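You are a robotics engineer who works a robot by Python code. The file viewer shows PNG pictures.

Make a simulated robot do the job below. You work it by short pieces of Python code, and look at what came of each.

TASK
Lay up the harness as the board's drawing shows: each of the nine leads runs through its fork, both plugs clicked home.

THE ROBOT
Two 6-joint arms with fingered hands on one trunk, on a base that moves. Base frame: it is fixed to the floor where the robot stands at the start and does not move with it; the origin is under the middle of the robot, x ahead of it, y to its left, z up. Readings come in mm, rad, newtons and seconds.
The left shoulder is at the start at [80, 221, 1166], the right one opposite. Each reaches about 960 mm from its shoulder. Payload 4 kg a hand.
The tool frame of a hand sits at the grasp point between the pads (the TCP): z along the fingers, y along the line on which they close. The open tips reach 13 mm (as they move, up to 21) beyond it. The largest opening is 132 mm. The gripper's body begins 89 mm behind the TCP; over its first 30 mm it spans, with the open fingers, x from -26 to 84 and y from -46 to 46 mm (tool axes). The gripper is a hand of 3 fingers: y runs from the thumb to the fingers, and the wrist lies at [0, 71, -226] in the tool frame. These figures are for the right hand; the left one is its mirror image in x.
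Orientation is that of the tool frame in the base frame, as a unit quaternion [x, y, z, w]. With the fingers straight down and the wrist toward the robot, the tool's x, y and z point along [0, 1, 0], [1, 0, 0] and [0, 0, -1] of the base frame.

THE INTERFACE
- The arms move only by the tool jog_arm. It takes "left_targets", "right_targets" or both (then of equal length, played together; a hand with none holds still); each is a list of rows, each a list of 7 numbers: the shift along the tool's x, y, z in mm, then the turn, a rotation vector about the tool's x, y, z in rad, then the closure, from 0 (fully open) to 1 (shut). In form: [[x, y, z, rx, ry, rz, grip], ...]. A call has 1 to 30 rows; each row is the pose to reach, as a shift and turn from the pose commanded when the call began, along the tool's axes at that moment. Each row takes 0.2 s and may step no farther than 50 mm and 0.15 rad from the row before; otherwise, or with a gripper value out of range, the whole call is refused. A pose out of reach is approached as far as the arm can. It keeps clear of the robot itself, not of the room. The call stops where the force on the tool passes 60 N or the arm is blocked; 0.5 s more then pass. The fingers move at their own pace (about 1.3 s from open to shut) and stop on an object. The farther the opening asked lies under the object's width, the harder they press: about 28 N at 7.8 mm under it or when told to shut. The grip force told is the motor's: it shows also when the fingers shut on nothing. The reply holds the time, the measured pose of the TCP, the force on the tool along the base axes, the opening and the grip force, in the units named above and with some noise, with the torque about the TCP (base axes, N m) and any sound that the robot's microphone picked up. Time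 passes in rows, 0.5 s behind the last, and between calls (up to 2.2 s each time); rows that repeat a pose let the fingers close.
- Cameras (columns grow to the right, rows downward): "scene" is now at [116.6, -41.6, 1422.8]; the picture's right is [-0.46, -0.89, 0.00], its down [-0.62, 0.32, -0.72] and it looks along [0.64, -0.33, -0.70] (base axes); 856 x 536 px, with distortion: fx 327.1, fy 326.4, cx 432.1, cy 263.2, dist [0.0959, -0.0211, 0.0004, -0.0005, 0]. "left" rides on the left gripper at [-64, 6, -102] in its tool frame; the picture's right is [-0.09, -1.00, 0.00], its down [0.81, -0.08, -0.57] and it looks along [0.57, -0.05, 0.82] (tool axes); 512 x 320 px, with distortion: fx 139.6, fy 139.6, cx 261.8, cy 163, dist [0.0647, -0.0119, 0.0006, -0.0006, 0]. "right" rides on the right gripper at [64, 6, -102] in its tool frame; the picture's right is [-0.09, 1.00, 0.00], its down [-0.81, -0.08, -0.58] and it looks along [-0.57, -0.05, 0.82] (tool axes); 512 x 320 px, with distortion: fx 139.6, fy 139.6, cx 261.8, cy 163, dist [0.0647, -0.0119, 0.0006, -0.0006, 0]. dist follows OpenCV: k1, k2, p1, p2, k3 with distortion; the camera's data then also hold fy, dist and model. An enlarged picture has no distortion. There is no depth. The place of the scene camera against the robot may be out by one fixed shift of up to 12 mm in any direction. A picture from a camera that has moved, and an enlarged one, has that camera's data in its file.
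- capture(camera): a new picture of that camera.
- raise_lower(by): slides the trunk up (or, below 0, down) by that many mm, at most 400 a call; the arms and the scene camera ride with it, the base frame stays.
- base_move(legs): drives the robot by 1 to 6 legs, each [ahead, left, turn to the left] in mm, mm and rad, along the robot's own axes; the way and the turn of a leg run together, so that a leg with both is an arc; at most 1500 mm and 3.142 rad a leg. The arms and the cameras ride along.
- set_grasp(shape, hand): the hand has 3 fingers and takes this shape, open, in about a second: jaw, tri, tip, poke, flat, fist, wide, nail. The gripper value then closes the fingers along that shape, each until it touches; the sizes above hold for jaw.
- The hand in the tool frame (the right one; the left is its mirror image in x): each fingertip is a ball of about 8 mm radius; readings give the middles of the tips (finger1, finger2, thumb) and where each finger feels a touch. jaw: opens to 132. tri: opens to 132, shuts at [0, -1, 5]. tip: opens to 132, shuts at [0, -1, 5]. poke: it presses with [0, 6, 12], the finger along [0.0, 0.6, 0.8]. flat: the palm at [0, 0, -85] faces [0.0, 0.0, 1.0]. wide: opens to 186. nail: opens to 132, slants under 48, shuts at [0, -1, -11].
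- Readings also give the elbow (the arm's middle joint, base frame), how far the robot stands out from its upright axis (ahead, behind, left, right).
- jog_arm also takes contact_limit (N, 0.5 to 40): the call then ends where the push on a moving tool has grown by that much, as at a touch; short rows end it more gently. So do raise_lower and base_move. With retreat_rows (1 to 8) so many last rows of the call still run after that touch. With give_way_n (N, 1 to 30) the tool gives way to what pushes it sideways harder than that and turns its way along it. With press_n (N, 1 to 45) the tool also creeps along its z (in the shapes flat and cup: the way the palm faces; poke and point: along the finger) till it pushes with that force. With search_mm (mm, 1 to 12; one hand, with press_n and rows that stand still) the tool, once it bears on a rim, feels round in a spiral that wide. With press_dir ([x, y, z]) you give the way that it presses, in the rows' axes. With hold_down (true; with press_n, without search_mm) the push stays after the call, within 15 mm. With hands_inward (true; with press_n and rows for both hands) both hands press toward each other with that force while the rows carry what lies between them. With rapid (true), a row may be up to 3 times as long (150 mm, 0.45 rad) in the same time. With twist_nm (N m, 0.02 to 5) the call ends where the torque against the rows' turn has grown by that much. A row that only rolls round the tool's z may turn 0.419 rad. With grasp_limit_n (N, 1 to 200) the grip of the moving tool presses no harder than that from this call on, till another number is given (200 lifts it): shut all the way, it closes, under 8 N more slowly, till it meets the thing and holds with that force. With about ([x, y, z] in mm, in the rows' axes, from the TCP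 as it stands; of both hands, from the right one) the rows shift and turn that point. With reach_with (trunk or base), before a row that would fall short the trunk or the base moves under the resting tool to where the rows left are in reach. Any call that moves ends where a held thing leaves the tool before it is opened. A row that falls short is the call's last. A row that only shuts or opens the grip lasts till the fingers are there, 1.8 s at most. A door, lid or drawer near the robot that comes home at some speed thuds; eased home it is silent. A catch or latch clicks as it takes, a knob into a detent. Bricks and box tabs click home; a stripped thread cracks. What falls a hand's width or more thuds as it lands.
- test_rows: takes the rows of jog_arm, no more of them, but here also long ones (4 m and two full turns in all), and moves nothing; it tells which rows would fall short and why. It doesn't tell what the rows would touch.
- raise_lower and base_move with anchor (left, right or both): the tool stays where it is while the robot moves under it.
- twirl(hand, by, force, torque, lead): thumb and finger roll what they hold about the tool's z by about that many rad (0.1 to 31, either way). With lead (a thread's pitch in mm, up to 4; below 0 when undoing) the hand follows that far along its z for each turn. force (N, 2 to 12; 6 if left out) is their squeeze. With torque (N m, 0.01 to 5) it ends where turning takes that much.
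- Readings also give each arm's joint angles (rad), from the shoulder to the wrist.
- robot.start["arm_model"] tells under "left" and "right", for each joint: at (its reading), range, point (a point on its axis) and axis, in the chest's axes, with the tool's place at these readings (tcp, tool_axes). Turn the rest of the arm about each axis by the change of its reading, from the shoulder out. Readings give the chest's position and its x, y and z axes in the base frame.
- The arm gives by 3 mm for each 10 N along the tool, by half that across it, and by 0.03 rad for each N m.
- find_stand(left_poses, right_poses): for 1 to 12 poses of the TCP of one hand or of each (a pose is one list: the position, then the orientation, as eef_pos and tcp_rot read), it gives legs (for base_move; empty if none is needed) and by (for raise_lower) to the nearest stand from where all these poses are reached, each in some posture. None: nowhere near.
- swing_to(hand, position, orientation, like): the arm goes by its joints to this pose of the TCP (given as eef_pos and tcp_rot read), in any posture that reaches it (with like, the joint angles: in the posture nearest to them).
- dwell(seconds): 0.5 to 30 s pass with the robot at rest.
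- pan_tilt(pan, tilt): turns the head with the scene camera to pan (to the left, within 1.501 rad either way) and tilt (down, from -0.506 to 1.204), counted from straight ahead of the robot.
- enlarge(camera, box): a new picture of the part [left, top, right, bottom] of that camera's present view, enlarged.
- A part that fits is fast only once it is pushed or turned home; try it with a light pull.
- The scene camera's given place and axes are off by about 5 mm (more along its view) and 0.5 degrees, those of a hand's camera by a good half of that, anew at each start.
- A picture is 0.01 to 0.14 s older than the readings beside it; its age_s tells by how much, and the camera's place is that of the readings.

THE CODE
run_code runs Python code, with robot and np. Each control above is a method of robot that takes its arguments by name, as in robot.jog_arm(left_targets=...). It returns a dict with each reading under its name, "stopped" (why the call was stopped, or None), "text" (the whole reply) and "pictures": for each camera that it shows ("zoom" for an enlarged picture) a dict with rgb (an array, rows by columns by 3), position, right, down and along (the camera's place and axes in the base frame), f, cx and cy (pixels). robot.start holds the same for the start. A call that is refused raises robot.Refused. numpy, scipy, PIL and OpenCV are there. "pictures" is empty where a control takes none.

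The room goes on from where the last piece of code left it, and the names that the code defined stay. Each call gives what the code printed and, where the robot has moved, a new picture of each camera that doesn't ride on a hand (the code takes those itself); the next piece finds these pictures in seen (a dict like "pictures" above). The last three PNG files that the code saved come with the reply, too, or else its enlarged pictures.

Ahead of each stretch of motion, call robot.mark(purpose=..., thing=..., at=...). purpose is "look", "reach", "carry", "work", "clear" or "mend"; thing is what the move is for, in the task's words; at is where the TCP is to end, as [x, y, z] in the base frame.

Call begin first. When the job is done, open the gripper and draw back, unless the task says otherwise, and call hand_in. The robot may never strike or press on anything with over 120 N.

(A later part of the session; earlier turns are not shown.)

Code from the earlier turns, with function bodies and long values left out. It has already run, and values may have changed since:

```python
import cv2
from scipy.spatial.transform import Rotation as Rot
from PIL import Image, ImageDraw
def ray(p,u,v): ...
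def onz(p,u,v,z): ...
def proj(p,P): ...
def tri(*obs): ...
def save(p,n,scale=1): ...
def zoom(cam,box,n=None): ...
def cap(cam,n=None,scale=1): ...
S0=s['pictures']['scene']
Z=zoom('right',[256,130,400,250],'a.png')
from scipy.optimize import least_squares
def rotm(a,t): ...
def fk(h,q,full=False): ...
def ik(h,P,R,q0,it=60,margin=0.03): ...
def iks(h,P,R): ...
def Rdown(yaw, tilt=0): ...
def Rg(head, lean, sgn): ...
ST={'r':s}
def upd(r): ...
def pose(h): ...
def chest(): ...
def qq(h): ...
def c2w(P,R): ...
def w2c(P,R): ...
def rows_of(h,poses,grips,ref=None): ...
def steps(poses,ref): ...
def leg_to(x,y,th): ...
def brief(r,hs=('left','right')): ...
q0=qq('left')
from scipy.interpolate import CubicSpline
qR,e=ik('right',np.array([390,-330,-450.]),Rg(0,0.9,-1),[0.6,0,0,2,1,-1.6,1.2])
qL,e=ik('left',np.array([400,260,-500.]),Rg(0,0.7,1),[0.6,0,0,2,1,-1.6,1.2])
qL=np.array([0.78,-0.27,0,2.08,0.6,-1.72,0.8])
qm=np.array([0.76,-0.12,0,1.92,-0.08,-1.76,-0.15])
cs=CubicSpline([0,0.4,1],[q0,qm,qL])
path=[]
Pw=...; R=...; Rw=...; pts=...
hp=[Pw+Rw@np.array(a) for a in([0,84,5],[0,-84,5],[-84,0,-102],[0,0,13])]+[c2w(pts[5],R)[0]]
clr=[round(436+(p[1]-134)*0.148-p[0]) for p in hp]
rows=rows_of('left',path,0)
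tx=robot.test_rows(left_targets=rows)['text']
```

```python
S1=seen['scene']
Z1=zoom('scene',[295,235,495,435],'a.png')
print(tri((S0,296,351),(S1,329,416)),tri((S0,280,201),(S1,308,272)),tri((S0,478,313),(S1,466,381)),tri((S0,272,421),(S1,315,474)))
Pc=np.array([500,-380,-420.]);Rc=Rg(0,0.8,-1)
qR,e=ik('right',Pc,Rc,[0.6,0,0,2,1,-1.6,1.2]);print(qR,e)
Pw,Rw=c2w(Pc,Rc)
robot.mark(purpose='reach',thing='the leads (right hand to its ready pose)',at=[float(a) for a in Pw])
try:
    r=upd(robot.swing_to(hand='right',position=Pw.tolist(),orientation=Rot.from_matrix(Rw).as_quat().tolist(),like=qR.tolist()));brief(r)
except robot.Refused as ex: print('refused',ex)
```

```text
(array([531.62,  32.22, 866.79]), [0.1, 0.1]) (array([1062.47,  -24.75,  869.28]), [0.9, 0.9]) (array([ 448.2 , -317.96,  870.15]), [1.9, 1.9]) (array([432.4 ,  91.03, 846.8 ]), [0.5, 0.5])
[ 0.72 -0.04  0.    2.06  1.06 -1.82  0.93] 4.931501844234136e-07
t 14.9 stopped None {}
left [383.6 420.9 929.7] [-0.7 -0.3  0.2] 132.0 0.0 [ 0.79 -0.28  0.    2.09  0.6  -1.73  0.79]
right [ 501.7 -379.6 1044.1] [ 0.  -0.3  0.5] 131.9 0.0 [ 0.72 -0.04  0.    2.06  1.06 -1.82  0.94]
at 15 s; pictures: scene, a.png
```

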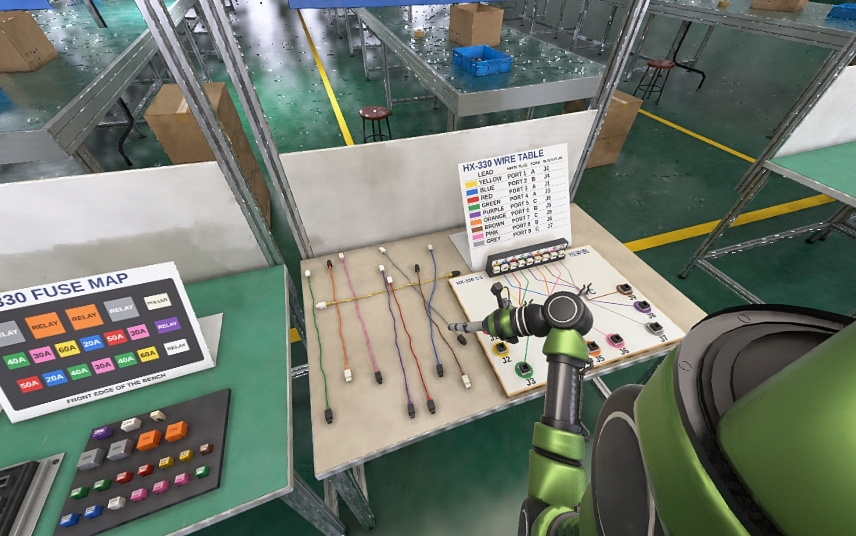

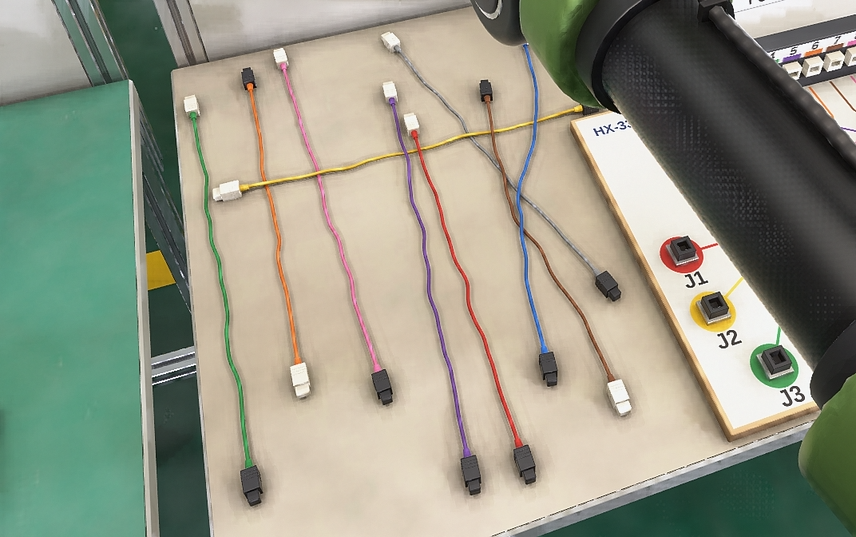

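```python
S2=seen['scene']
zoom('scene',[440,140,620,285],'a.png')
ZC=zoom('scene',[320,255,470,345],'b.png')
ZJ=zoom('scene',[570,275,690,365],'c.png')
ZH=zoom('scene',[480,230,580,290])
ZJ3=zoom('scene',[480,330,570,395])
```

```text
at 15 s; pictures: a.png, b.png, c.png
```

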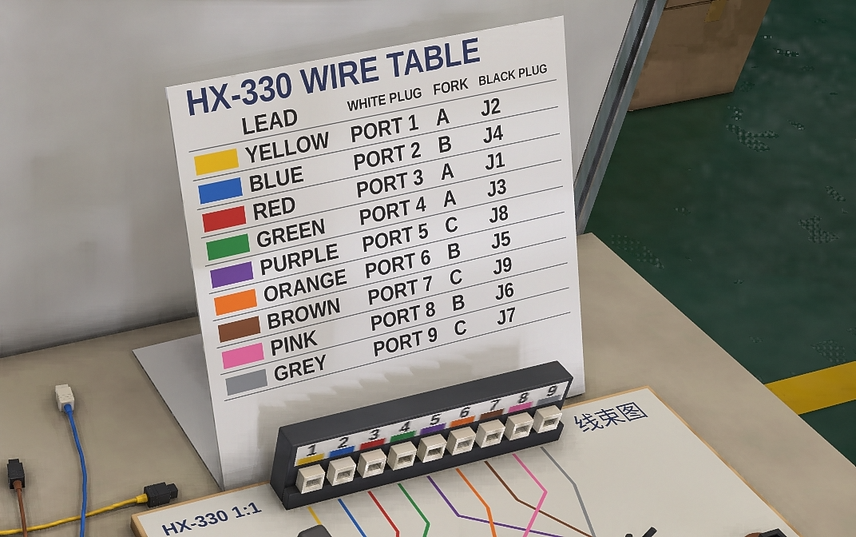

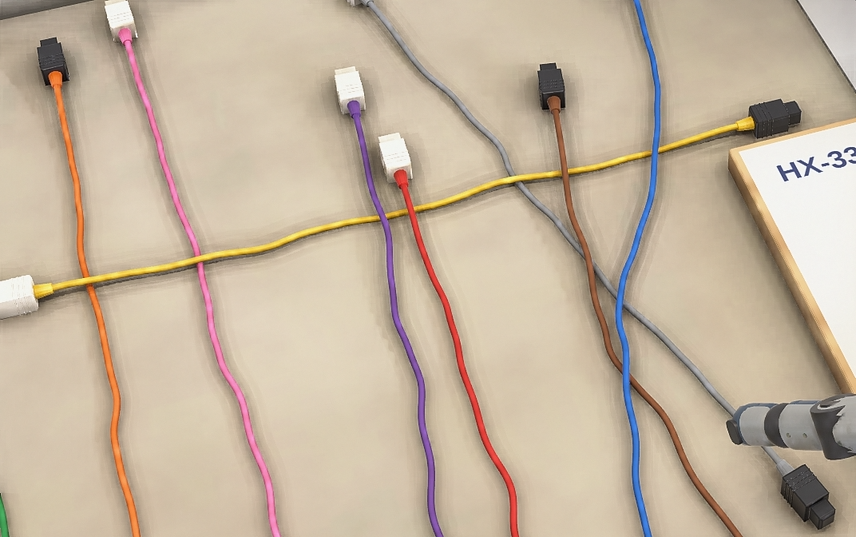

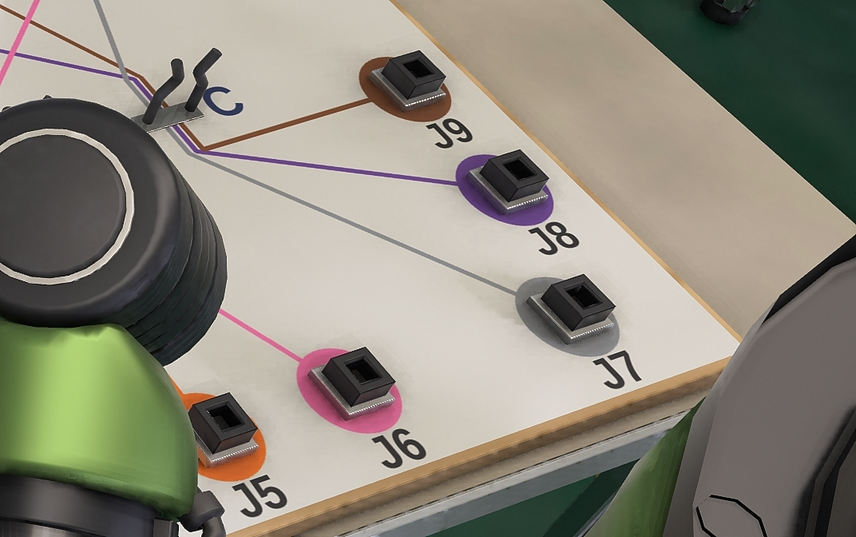

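```python
ZT=856
a=onz(S2,315,474,ZT);b=onz(S2,709,314,ZT);c=onz(S2,301,262,ZT)
print(a,b,c,np.arctan2(*(a-b)[[1,0]])-np.pi/2,np.arctan2(*(c-a)[[1,0]]))
TH=-0.145
O=np.array([a[0],a[1],0]);U=np.array([np.cos(TH),np.sin(TH),0]);V=np.array([-np.sin(TH),np.cos(TH),0])
def B2W(u,v,z=0): return O+u*U+v*V+np.array([0,0,z])
def W2B(P): P=np.array(P)-O;return np.array([P@U,P@V,P[2]])
def ortho(p,u0,u1,v0,v1,z,res=1.0,grid=50,n=None):
    # picture up = +u, picture left = +v ; v0>v1
    us=np.arange(u1,u0,-res);vs=np.arange(v0,v1,-res)
    UU,VV=np.meshgrid(us,vs,indexing='ij')
    P=O+UU[...,None]*U+VV[...,None]*V;P[...,2]=z
    Q=P.reshape(-1,3)-np.array(p['position']);X=Q@p['right'];Y=Q@p['down'];Zc=Q@p['along']
    x=X/Zc;y=Y/Zc
    if p.get('dist') is not None:
        k1,k2,p1,p2,k3=p['dist'];r2=x*x+y*y;k=1+k1*r2+k2*r2*r2
        x,y=x*k+2*p1*x*y+p2*(r2+2*x*x),y*k+p1*(r2+2*y*y)+2*p2*x*y
        x[r2>5]=-99
    x[Zc<=0]=-99
    mx=(x*p['f']+p['cx']).reshape(UU.shape).astype(np.float32);my=(y*p.get('fy',p['f'])+p['cy']).reshape(UU.shape).astype(np.float32)
    im=cv2.remap(p['rgb'],mx,my,cv2.INTER_CUBIC)
    if n:
        I=Image.fromarray(im);d=ImageDraw.Draw(I,'RGBA')
        if grid:
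            for u in np.arange(np.ceil(u0/grid)*grid,u1,grid):
                yy=(u1-u)/res;d.line([(0,yy),(I.width,yy)],fill=(0,255,255,70));d.text((2,yy),'%d'%u,fill=(255,0,0,255))
            for v in np.arange(np.ceil(v1/grid)*grid,v0,grid):
                xx=(v0-v)/res;d.line([(xx,0),(xx,I.height)],fill=(0,255,255,70));d.text((xx+1,2),'%d'%v,fill=(255,0,0,255))
        I.save(n)
    return im
ZA=zoom('scene',[295,220,715,480])
ortho(ZA,-30,780,30,-1230,863,1.0,100,'a.png');
```

```text
[428.81  88.97 856.  ] [  312.67 -1120.34   856.  ] [1142.83  -14.12  856.  ] -0.0957461478870989 -0.14338282737286953
at 15 s; pictures: a.png
```

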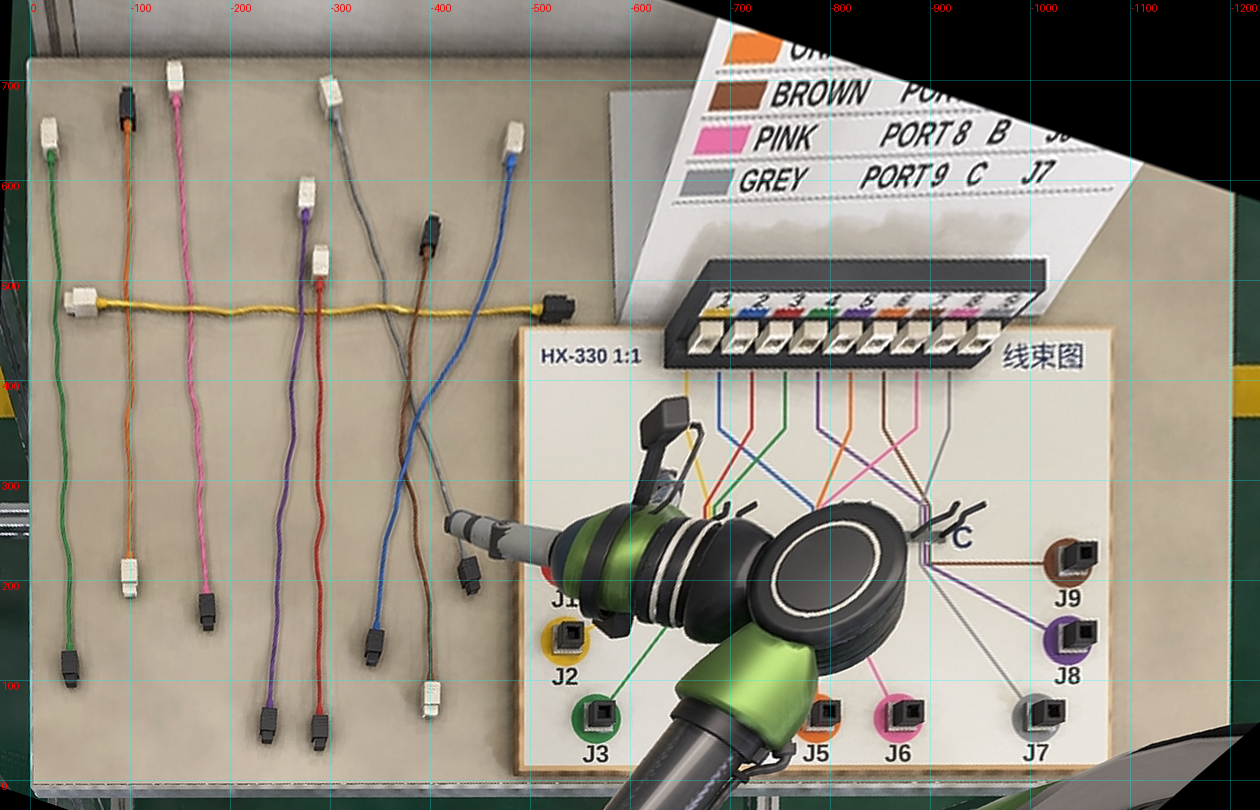

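```python
def jpath(h,qs,n=None,ts=None,maxd=40,maxr=0.125):
    qs=[qq(h)]+[np.array(q,float) for q in qs]
    if ts is None: ts=np.linspace(0,1,len(qs))
    cs=CubicSpline(ts,qs) if len(qs)>2 else (lambda t:qs[0]+(qs[1]-qs[0])*t)
    N=n or 3
    while True:
        path=[c2w(*fk(h,cs(t))) for t in np.linspace(0,1,N+1)[1:]]
        d,a=steps(path,pose(h))
        if n or (d<maxd and a<maxr): return path
        N+=1
qL,e=ik('left',np.array([500,380,-420.]),Rg(0,0.8,1),qq('left'));print(qL,e)
path=jpath('left',[qL]);print(len(path),[p[0].round() for p in path])
robot.mark(purpose='reach',thing='the blue lead',at=[float(a) for a in B2W(240,-200,1045)])
r=upd(robot.jog_arm(left_targets=rows_of('left',path,0)));brief(r)
T=B2W(-260,-580)
r=upd(robot.base_move(legs=[leg_to(T[0],T[1],TH)]));brief(r);print(r['robot x, y, heading'],T)
r=upd(robot.pan_tilt(pan=0.0,tilt=1.05))
r=upd(robot.set_grasp(shape='tip',hand='left'));r=upd(robot.set_grasp(shape='tip',hand='right'));print(r['text'])
```

```text
[ 0.72 -0.04  0.    2.05  1.06 -1.82  0.93] 2.4012513663998912e-05
5 [array([409., 416., 949.]), array([435., 409., 970.]), array([459., 400., 994.]), array([ 481.,  391., 1018.]), array([ 501.,  380., 1045.])]
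t 16.6 stopped None {}
left [ 498.  379. 1042.] [ 0.3 -0.6 -0.7] 132.0 0.1 [ 0.73 -0.05  0.    2.06  1.06 -1.82  0.93]
right [ 502.6 -379.  1044.8] [ 0.3 -0.5  0.4] 131.9 0.0 [ 0.73 -0.04  0.    2.06  1.06 -1.82  0.94]
t 19.8 stopped None {}
left [ 637.3 -144.5 1043.1] [0.  0.2 0.8] 132.0 0.0 [ 0.73 -0.05  0.    2.06  1.06 -1.82  0.92]
right [ 528.6 -896.5 1043.6] [ 0.4 -0.2 -0.4] 131.9 0.0 [ 0.73 -0.04  0.    2.06  1.06 -1.82  0.93]
[84.1, -445.0, -0.148] [  87.74 -447.38    0.  ]
t: 22.9
left_eef_pos: [635.9, -143.1, 1044.0]
left_tcp_rot: [0.067, 0.918, -0.03, 0.389]
left_contact_force: [0.5, 0.0, 0.2]
left_ft_torque: [0.01, 0.02, 0.01]
left_grip_width: 132.0
left_grasp_force: 0.0
left_shape: tip
left_fingertips: [[-11.9, 74.4, 5.6], [12.1, 74.8, 4.4], [0.6, -75.3, 4.4]]
left_joint angles: [0.735, -0.052, 0.0, 2.061, 1.063, -1.82, 0.923]
left_elbow: [216.3, -226.4, 1087.5]
right_eef_pos: [527.9, -895.1, 1044.4]
right_tcp_rot: [0.919, -0.068, 0.387, 0.029]
right_contact_force: [0.8, -1.1, 0.0]
right_ft_torque: [-0.01, -0.02, 0.02]
right_grip_width: 131.9
right_grasp_force: 0.1
right_shape: tip
right_fingertips: [[12.3, 73.6, 6.2], [-11.7, 74.4, 4.7], [0.2, -75.4, 4.1]]
right_joint angles: [0.726, -0.045, 0.0, 2.063, 1.058, -1.819, 0.934]
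right_elbow: [147.2, -693.7, 1089.6]
trunk travel left (down, up): [-718.0, 122.0]
robot x, y, heading: [84.1, -445.0, -0.148]
stands out: [526.0, 290.0, 518.0, 517.0]
chest position: [89.2, -445.9, 1464.9]
chest axes: [[0.989, -0.1476, -0.0014], [0.1476, 0.989, 0.0], [0.0014, -0.0002, 1.0]]
head pan, tilt: [0.0, 1.051]
at 23 s; pictures: scene
```

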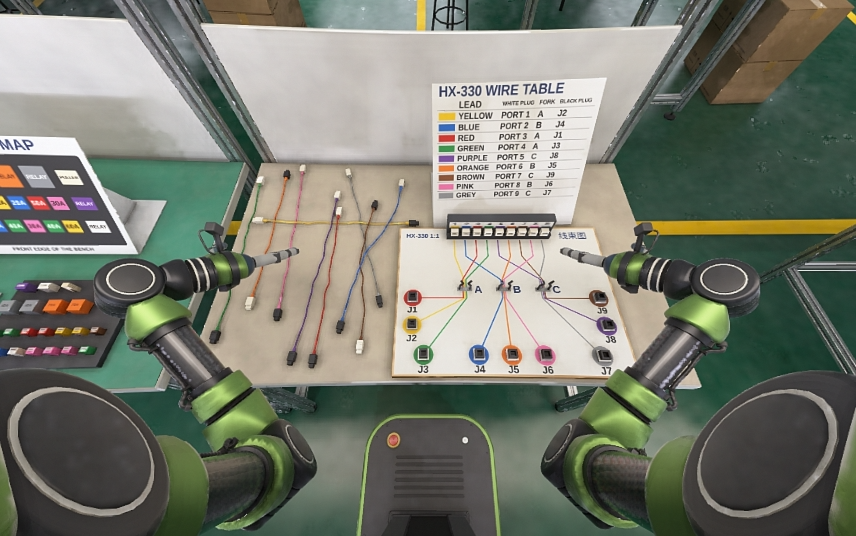

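```python
S3=seen['scene']
H3=zoom('scene',[432,190,572,278],'a.png')
F3=zoom('scene',[445,245,565,320],'b.png')
J3=zoom('scene',[385,220,625,380],'c.png')
L3=cap('left');R3=cap('right')
for p in(H3,F3,J3): print({k:v for k,v in p.items() if k!='rgb'})
```

```text
{'position': array([ 192.9, -461.6, 1698.5]), 'right': array([-0.15, -0.99,  0.  ]), 'down': array([-0.86,  0.13, -0.5 ]), 'along': array([ 0.49, -0.07, -0.87]), 'f': 1997.7, 'cx': 7.6, 'cy': 445.9, 'age_s': 0.032}
{'position': array([ 192.9, -461.6, 1698.5]), 'right': array([-0.15, -0.99,  0.  ]), 'down': array([-0.86,  0.13, -0.5 ]), 'along': array([ 0.49, -0.07, -0.87]), 'f': 2341.0, 'cx': -87.1, 'cy': 130.5, 'age_s': 0.032}
{'position': array([ 192.9, -461.6, 1698.5]), 'right': array([-0.15, -0.99,  0.  ]), 'down': array([-0.86,  0.13, -0.5 ]), 'along': array([ 0.49, -0.07, -0.87]), 'f': 1106.9, 'cx': 190.3, 'cy': 145.9, 'age_s': 0.032}
at 23 s; pictures: a.png, b.png, c.png
```

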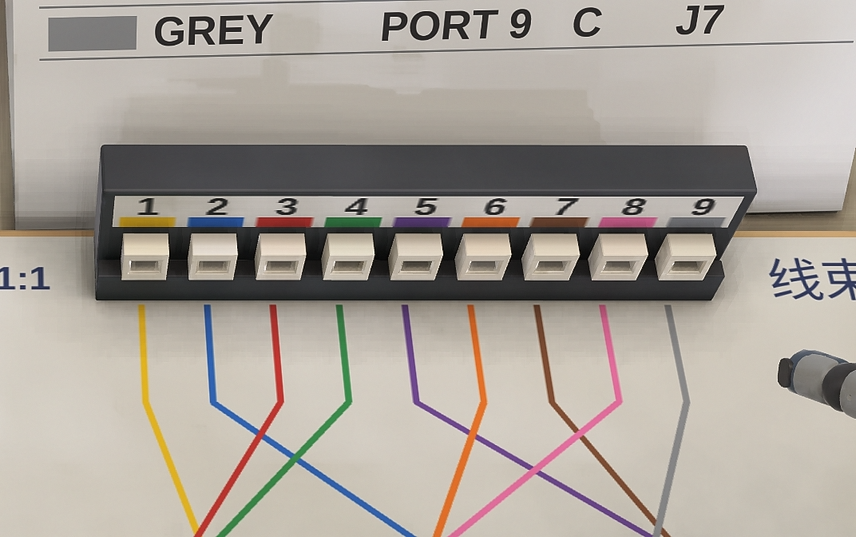

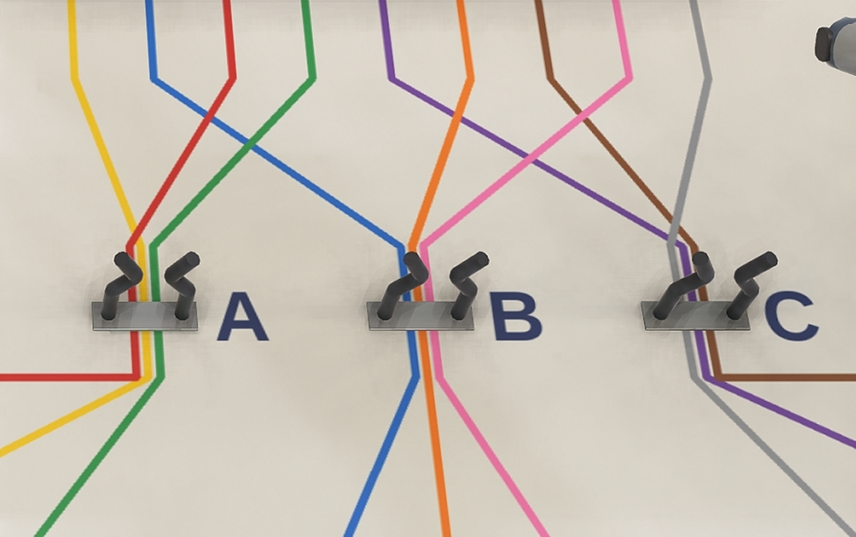

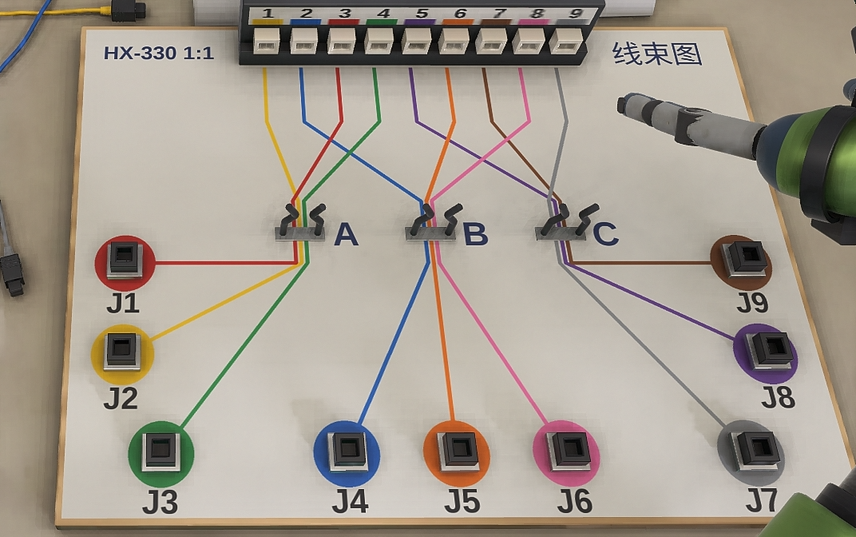

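```python
save(R3,'a.png',2)
c=proj(R3,B2W(420,-790,890));print(c)
RH3=zoom('right',[c[0]-55,c[1]-40,c[0]+55,c[1]+40],'b.png')
save(ZH,'c.png')
```

```text
[183.57  98.97]
at 23 s; pictures: a.png, b.png, c.png
```

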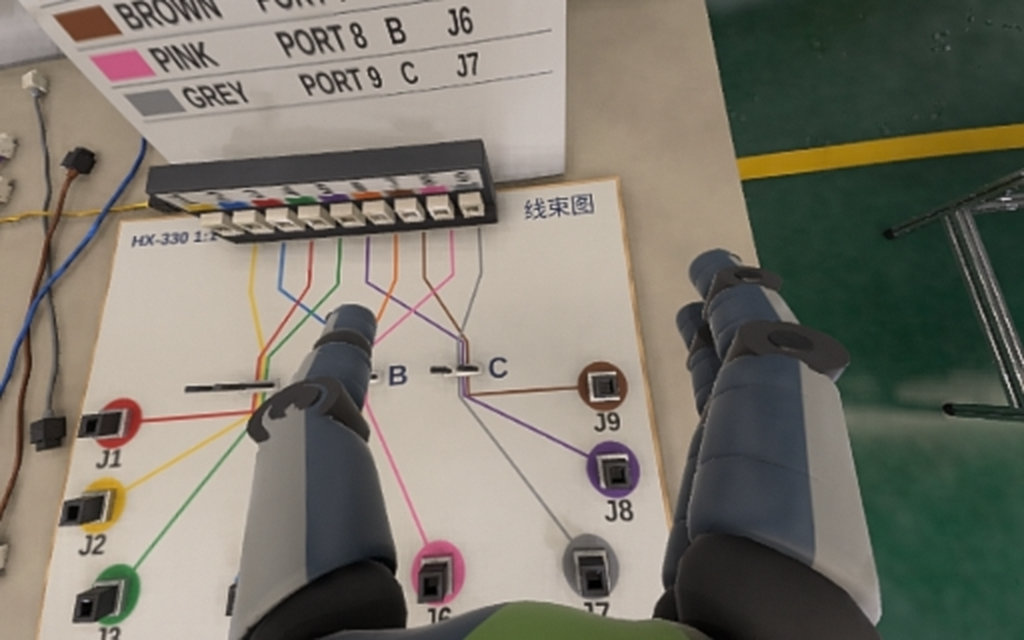

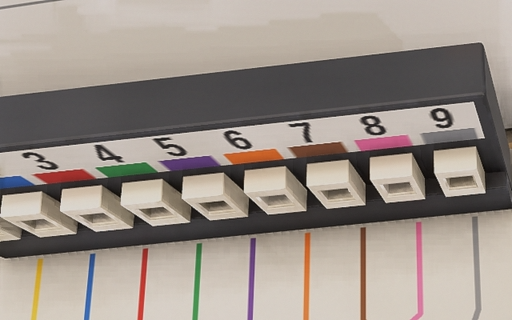

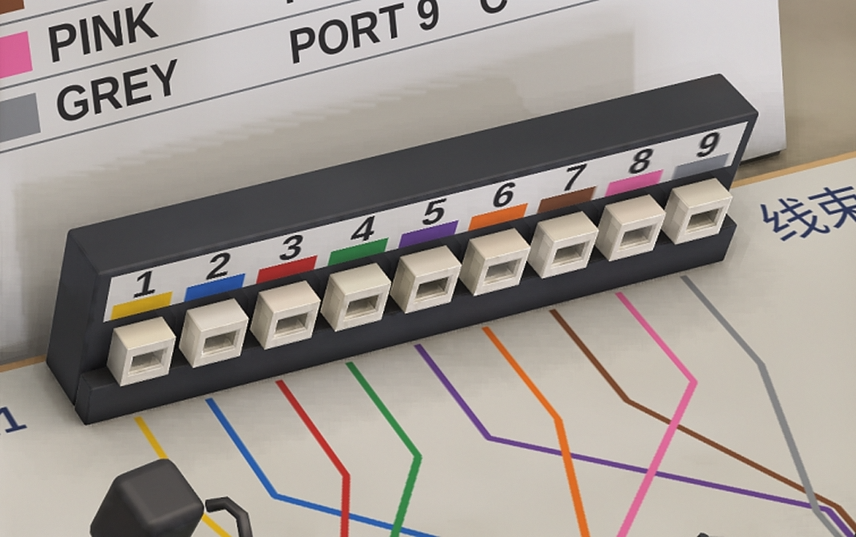

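```python
for p,n in((J3,'a.png'),):
    ortho(p,0,460,-480,-1090,870,0.5,50,n)
ortho(R3,0,460,-480,-1090,870,0.7,50,'b.png')
ortho(L3,0,760,20,-900,863,1.0,50,'c.png');
```

```text
at 23 s; pictures: a.png, b.png, c.png
```

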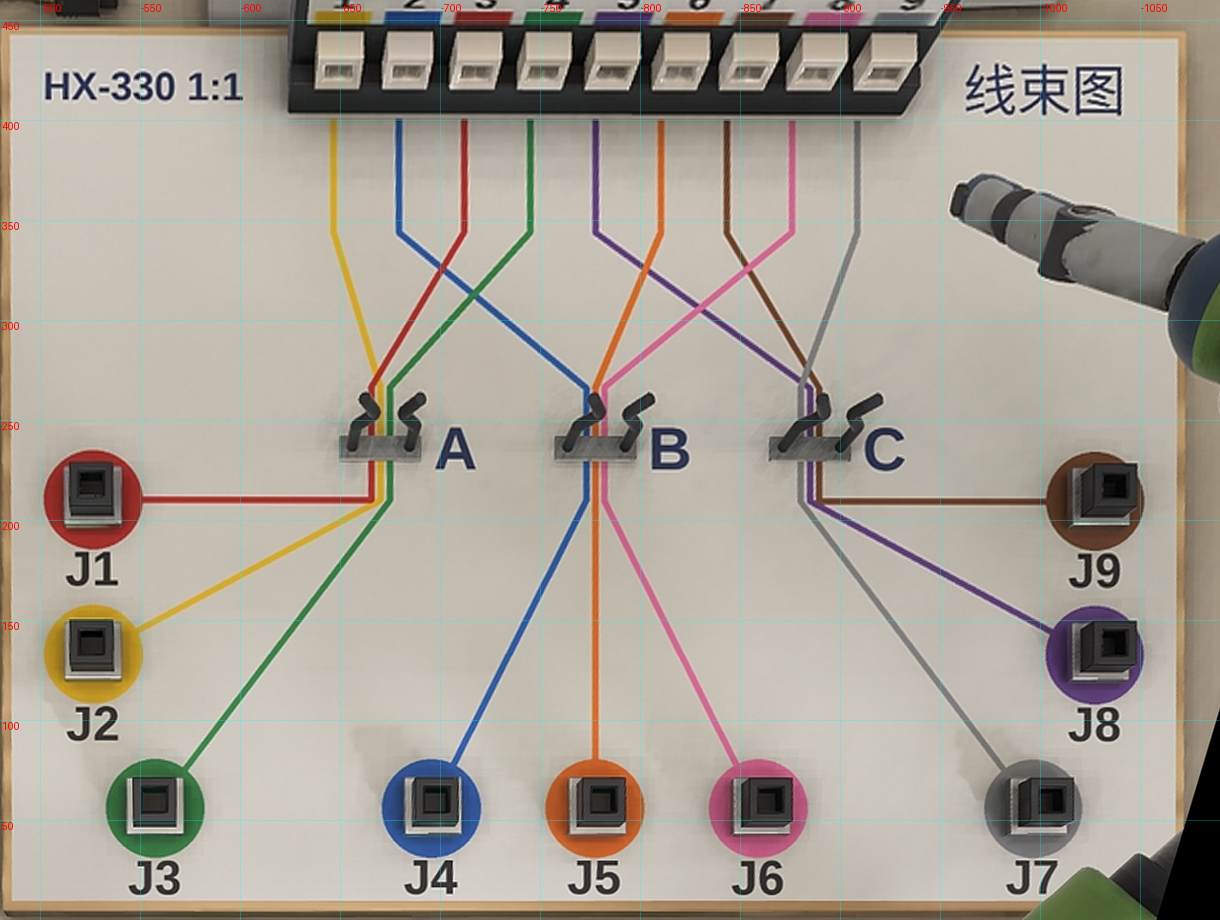

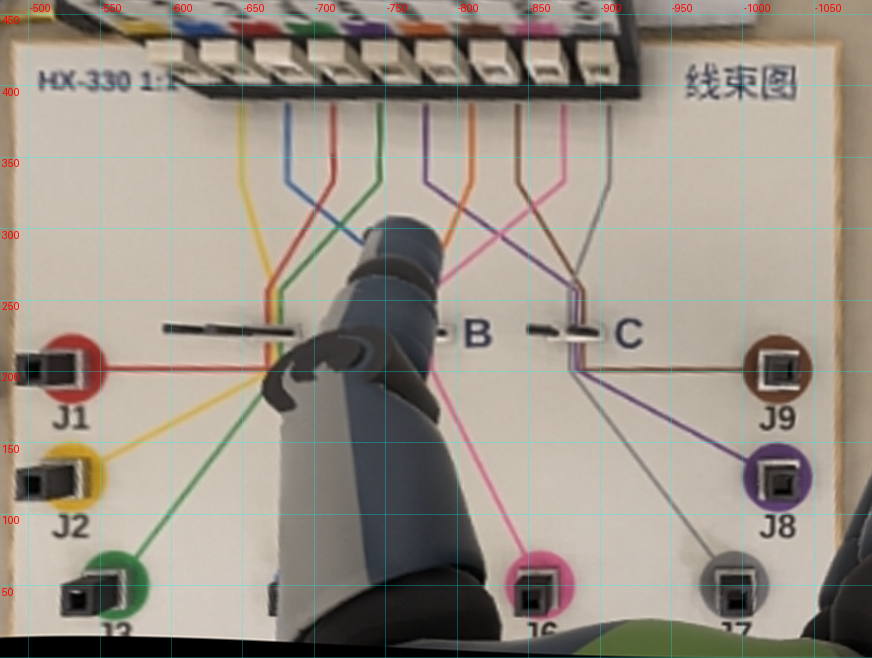

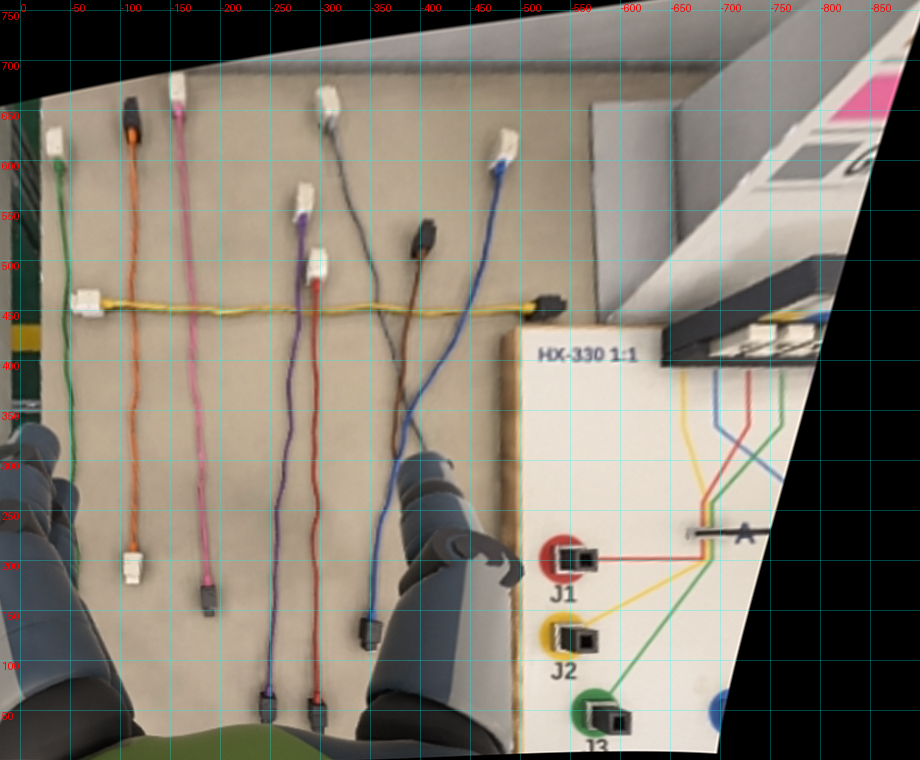

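```python
REF=ortho(J3,0,460,-480,-1090,870,0.5)
def ref2uv(x,y): return np.array([460-y*0.5,-480-x*0.5])
FE={'J1':(92,569),'J2':(92,724),'J3':(154,878),'J4':(431,878),'J5':(594,878),'J6':(757,878),'J7':(1031,878),'J8':(1094,724),'J9':(1094,571),
'HX':(70,86),'330':(145,86),'11':(215,86),'c1':(990,90),'c3':(1098,90),'A':(458,449),'B':(672,449),'C':(888,449),'x1':(455,280),'x2':(648,272),'x3':(728,290),'b1':(465,235),'b2':(596,235),'b3':(792,235),'b4':(335,235),'fa':(378,510),'fb':(596,515),'fc':(812,510)}
def gray(im): return cv2.cvtColor(im,cv2.COLOR_RGB2GRAY).astype(np.float32)
REFg=gray(REF)
def track(p,z=865,sr=16,thr=0.8,off=(0,0)):
    G=gray(ortho(p,-40,500,-440,-1130,z,0.5));out={}
    # blur the template to the view's resolution
    for k,(x,y) in FE.items():
        w=26 if k in 'ABC' else 34;h=26
        T=REFg[y-h:y+h+1,x-w:x+w+1]
        if T.shape!=(2*h+1,2*w+1): continue
        X,Y=x+80-int(2*off[1]),y+80-int(2*off[0]);m=int(2*sr)
        W=G[Y-h-m:Y+h+m+1,X-w-m:X+w+m+1]
        if W.shape!=(2*(h+m)+1,2*(w+m)+1): continue
        C=cv2.matchTemplate(cv2.GaussianBlur(W,(0,0),1.0),cv2.GaussianBlur(T,(0,0),1.3),cv2.TM_CCOEFF_NORMED)
        _,mx,_,(i,j)=cv2.minMaxLoc(C)
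        if mx<thr or i in(0,2*m) or j in(0,2*m): continue
        if (W[j:j+2*h+1,i:i+2*w+1]==0).any(): continue
        di=(C[j,i-1]-C[j,i+1])/(2*(C[j,i-1]-2*C[j,i]+C[j,i+1]));dj=(C[j-1,i]-C[j+1,i])/(2*(C[j-1,i]-2*C[j,i]+C[j+1,i]))
        uv=ref2uv(X-80+i-m+di,Y-80+j-m+dj)
        out[k]=proj(p,B2W(uv[0],uv[1],z))
    return out
VIEWS=[]  # (camera, pose id, picture, heading, {feature: pixel})
def addview(cam,pid,p,hd,**kw):
    o=track(p,**kw);VIEWS.append((cam,pid,p,hd,o));print(cam,pid,len(o),list(o))
addview('scene','S0',S0,0,thr=0.75,sr=22);addview('scene','S2',ZA,0);addview('scene','S2',ZJ,0);addview('scene','S2',ZJ3,0);addview('scene','S2',ZH,0)
addview('scene','S3',J3,-0.148);addview('right','R0',Z,0,thr=0.75,sr=22)
for b in([20,90,190,200],[170,80,340,190],[10,200,180,320],[170,190,350,320]): addview('right','R3',zoom('right',b),0)
for b in([340,80,512,200],[330,190,512,320]): addview('left','L3',zoom('left',b),0)
```

```text
scene S0 11 ['J4', 'J7', 'J8', 'A', 'B', 'x1', 'x3', 'b1', 'b3', 'fa', 'fb']
scene S2 18 ['J5', 'J6', 'J7', 'J8', 'J9', 'HX', '330', '11', 'c1', 'c3', 'C', 'x1', 'x2', 'x3', 'b1', 'b2', 'b3', 'fc']
scene S2 7 ['J5', 'J6', 'J7', 'J8', 'J9', 'C', 'fc']
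scene S2 2 ['J2', 'J3']
scene S2 6 ['c1', 'x2', 'x3', 'b1', 'b2', 'b3']
scene S3 25 ['J2', 'J3', 'J4', 'J5', 'J6', 'J7', 'J8', 'J9', 'HX', '330', 'c1', 'c3', 'A', 'B', 'C', 'x1', 'x2', 'x3', 'b1', 'b2', 'b3', 'b4', 'fa', 'fb', 'fc']
right R0 13 ['J2', 'J3', 'J4', 'J5', 'J6', 'J7', 'J8', 'J9', 'A', 'B', 'fa', 'fb', 'fc']
right R3 7 ['HX', '330', '11', 'x1', 'b1', 'b2', 'b4']
right R3 7 ['c1', 'c3', 'C', 'x2', 'x3', 'b2', 'b3']
right R3 2 ['J1', 'J2']
right R3 3 ['J8', 'J9', 'fc']
left L3 7 ['HX', '330', '11', 'x1', 'b1', 'b2', 'b4']
left L3 3 ['J1', 'J2', 'fa']
at 23 s; pictures: 045_zoom.png, 046_zoom.png, 047_zoom.png
```

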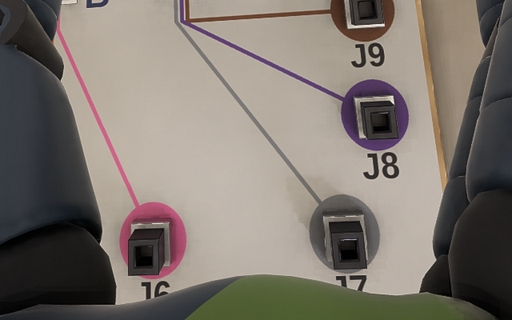

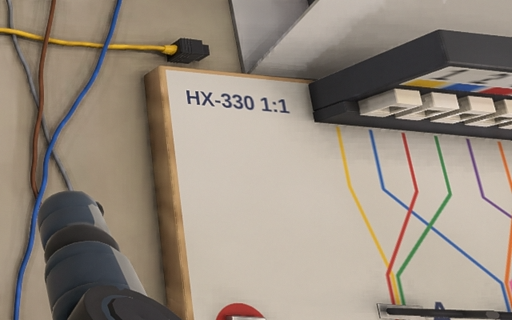

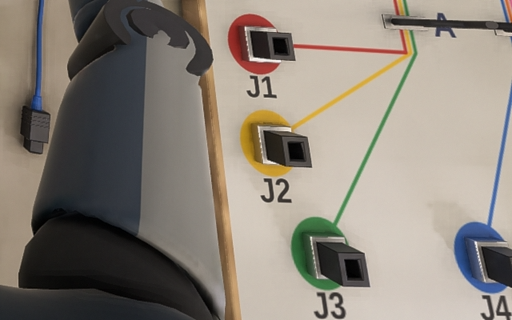

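```python
def noimg(): Image.new('RGB',(8,8)).save('z.png')
CAL={'scene':np.zeros(9),'left':np.zeros(6),'right':np.zeros(6)}
def fix(p,cam,hd=None,cal=None,extra=None):
    c=(cal or CAL)[cam]
    Rm=np.stack([p['right'],p['down'],p['along']],1);U_,_,Vt=np.linalg.svd(Rm);Rm=U_@Vt
    pos=np.array(p['position'])+Rm@c[:3];Rm=Rm@Rot.from_rotvec(c[3:6]).as_matrix()
    if cam=='scene':
        if hd is None: hd=ST['r']['robot x, y, heading'][2]
        pos=pos+rotm([0,0,1],hd)@c[6:9]
    if extra is not None:
        pos=pos+extra[:3];Rm=Rot.from_rotvec(extra[3:6]).as_matrix()@Rm
    q=dict(p);q.update(position=pos,right=Rm[:,0],down=Rm[:,1],along=Rm[:,2]);return q
def fproj(p,P):
    Q=np.atleast_2d(P)-p['position'];Zc=Q@p['along'];x=Q@p['right']/Zc;y=Q@p['down']/Zc
    if p.get('dist') is not None:
        k1,k2,p1,p2,k3=p['dist'];r2=x*x+y*y;k=1+k1*r2+k2*r2*r2
        x,y=x*k+2*p1*x*y+p2*(r2+2*x*x),y*k+p1*(r2+2*y*y)+2*p2*x*y
    return np.stack([x*p['f']+p['cx'],y*p.get('fy',p['f'])+p['cy']],1)
FK_=list(FE)
def BA(verbose=True):
    global CAL,FW,ZB,PE
    pids=sorted({v[1] for v in VIEWS});nf=len(FK_)
    x0=np.r_[np.array([B2W(*ref2uv(*FE[k]))[:2] for k in FK_]).ravel(),865,np.zeros(21),np.zeros(6*len(pids))]
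    sc=np.r_[[4,4,7],[.007]*3,[6]*3,[2.5,2.5,4],[.004]*3,[2.5,2.5,4],[.004]*3]
    sp=np.tile([.5,.5,.5,.001,.001,.001],len(pids))
    def unp(x):
        F=np.c_[x[:2*nf].reshape(nf,2),np.full(nf,x[2*nf])];c=x[2*nf+1:2*nf+22]*sc
        return F,{'scene':c[:9],'left':c[9:15],'right':c[15:]},(x[2*nf+22:]*sp).reshape(-1,6)
    def res(x,split=False):
        F,cal,pe=unp(x);out=[]
        for cam,pid,p,hd,o in VIEWS:
            if not o: continue
            q=fix(p,cam,hd,cal,pe[pids.index(pid)]);P=F[[FK_.index(k) for k in o]]
            mmpp=np.linalg.norm(P-q['position'],axis=1)[:,None]/p['f']
            e=(fproj(q,P)-np.array(list(o.values())))*mmpp
            out.append(e if split else (e/np.sqrt(0.2**2+(0.25*mmpp)**2)).ravel())
        return out if split else np.concatenate(out+[x[2*nf+1:]])
    sol=least_squares(res,x0,loss='soft_l1',f_scale=2.0)
    F,CAL,pe=unp(sol.x);FW=dict(zip(FK_,F));ZB=F[0,2];PE=dict(zip(pids,pe))
    if verbose:
        cov=np.linalg.inv(sol.jac.T@sol.jac);print('ZB',ZB,'+-',np.sqrt(cov[2*nf,2*nf]),'xy sd',np.sqrt(np.diag(cov)[:2]))
        for k,v in CAL.items(): print(k,v[:3],v[3:6]*1000,v[6:])
        print([round(float(np.sqrt((e**2).mean())),2) for e in res(sol.x,True)])
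        print({k:np.r_[v[:3],v[3:]*1000].round(1).tolist() for k,v in PE.items()})
BA()
for k in('J1','J3','J7','J9','HX','c3'): print(k,W2B(FW[k]),ref2uv(*FE[k]))
```

```text
ZB 871.2688133248154 +- 2.340728849185073 xy sd [1.22 1.15]
scene [ 1.89 -2.7  15.7 ] [-7.71  5.66 -3.28] [-2.48  0.88 -5.67]
left [-1.27 -1.18 -1.83] [ 1.83 -1.38  0.88] []
right [-1.64 -0.4   1.09] [ 1.39  0.41 -2.38] []
[0.24, 0.31, 0.07, 0.04, 0.18, 0.07, 0.11, 0.08, 0.08, 0.08, 0.03, 0.15, 0.06]
{'L3': [0.0, 0.0, 0.0, 0.1, -0.1, -0.0], 'R0': [-0.1, -0.0, -0.0, -0.5, 0.5, 0.1], 'R3': [0.0, -0.0, 0.0, -0.4, -0.5, -0.3], 'S0': [-0.1, -0.2, -0.1, -0.2, 0.4, -0.4], 'S2': [-0.0, 0.1, 0.1, -0.1, -0.1, 0.1], 'S3': [0.1, 0.1, -0.1, 0.4, -0.0, 0.1]}
J1 [ 168.16 -533.13  871.27] [ 175.5 -526. ]
J3 [  18.07 -563.34  871.27] [  21. -557.]
J7 [  18.68 -992.18  871.27] [  21.  -995.5]
J9 [  168.53 -1022.48   871.27] [  174.5 -1027. ]
HX [ 401.94 -522.52  871.27] [ 417. -515.]
c3 [  402.22 -1023.4    871.27] [  415. -1029.]
at 23 s; pictures: none, as the robot has not moved
```

```python
RAW={}
def look(cam,P,half=None,mm=None,n=None,scale=1):
    # corrected, enlarged picture round the base-frame point P
    p0=robot.capture(camera=cam)['pictures'][cam];p=fix(p0,cam);c=fproj(p,np.array(P,float))[0]
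    H,W=p0['rgb'].shape[:2]
    if mm: half=mm/2*p['f']/((np.array(P)-p['position'])@p['along'])
    half=max(half or 0,W/12);hh=half*H/W
    x=np.clip(c[0],half,W-half);y=np.clip(c[1],hh,H-hh)
    z0=zoom(cam,[round(x-half),round(y-hh),round(x+half),round(y+hh)]);z=fix(z0,cam);z['raw']=z0;z['cam']=cam
    if n: save(z,n,scale)
    return z
def crop(p,P,mm,out=420):
    # square crop round P, resampled; returns a picture dict with own intrinsics
    c=fproj(p,np.array(P,float))[0];d=(np.array(P)-p['position'])@p['along'];half=mm/2*p['f']/d;k=out/(2*half)
    M=np.array([[k,0,-(c[0]-half)*k],[0,k,-(c[1]-half)*k]])
    q=dict(p);q['rgb']=cv2.warpAffine(p['rgb'],M,(out,out),flags=cv2.INTER_CUBIC);q['f']=p['f']*k;q['cx']=p['cx']*k+M[0,2];q['cy']=p['cy']*k+M[1,2]
    if 'fy' in p:q['fy']=p['fy']*k
    return q
def sheet(ps,n,segs=None,cols=None,gamma=1.0,ticks=True):
    ims=[]
    for p in ps:
        a=p['rgb'] if gamma==1 else (255*(p['rgb']/255.)**gamma).astype(np.uint8)
        I=Image.fromarray(a);d=ImageDraw.Draw(I)
        if ticks:
            for t in range(0,max(I.size),50):
                d.line([(t,0),(t,6)],fill='red');d.line([(0,t),(6,t)],fill='red')
                if t%100==0 and t: d.text((t+2,4),str(t),fill='red');d.text((8,t-5),str(t),fill='red')
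        for sg in segs or []:
            a_,b_=fproj(p,np.array(sg[:2],float));d.line([tuple(a_),tuple(b_)],fill=sg[2] if len(sg)>2 else 'lime',width=1)
        ims.append(I)
    cols=cols or len(ims);w=max(i.width for i in ims);h=max(i.height for i in ims)
    S=Image.new('RGB',(w*cols,h*((len(ims)+cols-1)//cols)))
    for k,I in enumerate(ims):S.paste(I,(w*(k%cols),h*(k//cols)))
    S.save(n)
P9=B2W(395,-905,900);P1=B2W(395,-650,900)
pp=[crop(look('scene',P9),P9,70,500),crop(look('right',P9),P9,70,500),crop(look('scene',P1),P1,70,500),crop(look('left',P1),P1,70,500)]
sheet(pp,'a.png',cols=2)
PJ=B2W(128,-1022,885);PC=B2W(226,-882,895)
pj=[crop(look('scene',PJ),PJ,60,500),crop(look('right',PJ),PJ,60,500),crop(look('scene',PC),PC,70,500),crop(look('right',PC),PC,70,500)]
sheet(pj,'b.png',cols=2,gamma=0.6)
```

```text
at 23 s; pictures: a.png, b.png
```

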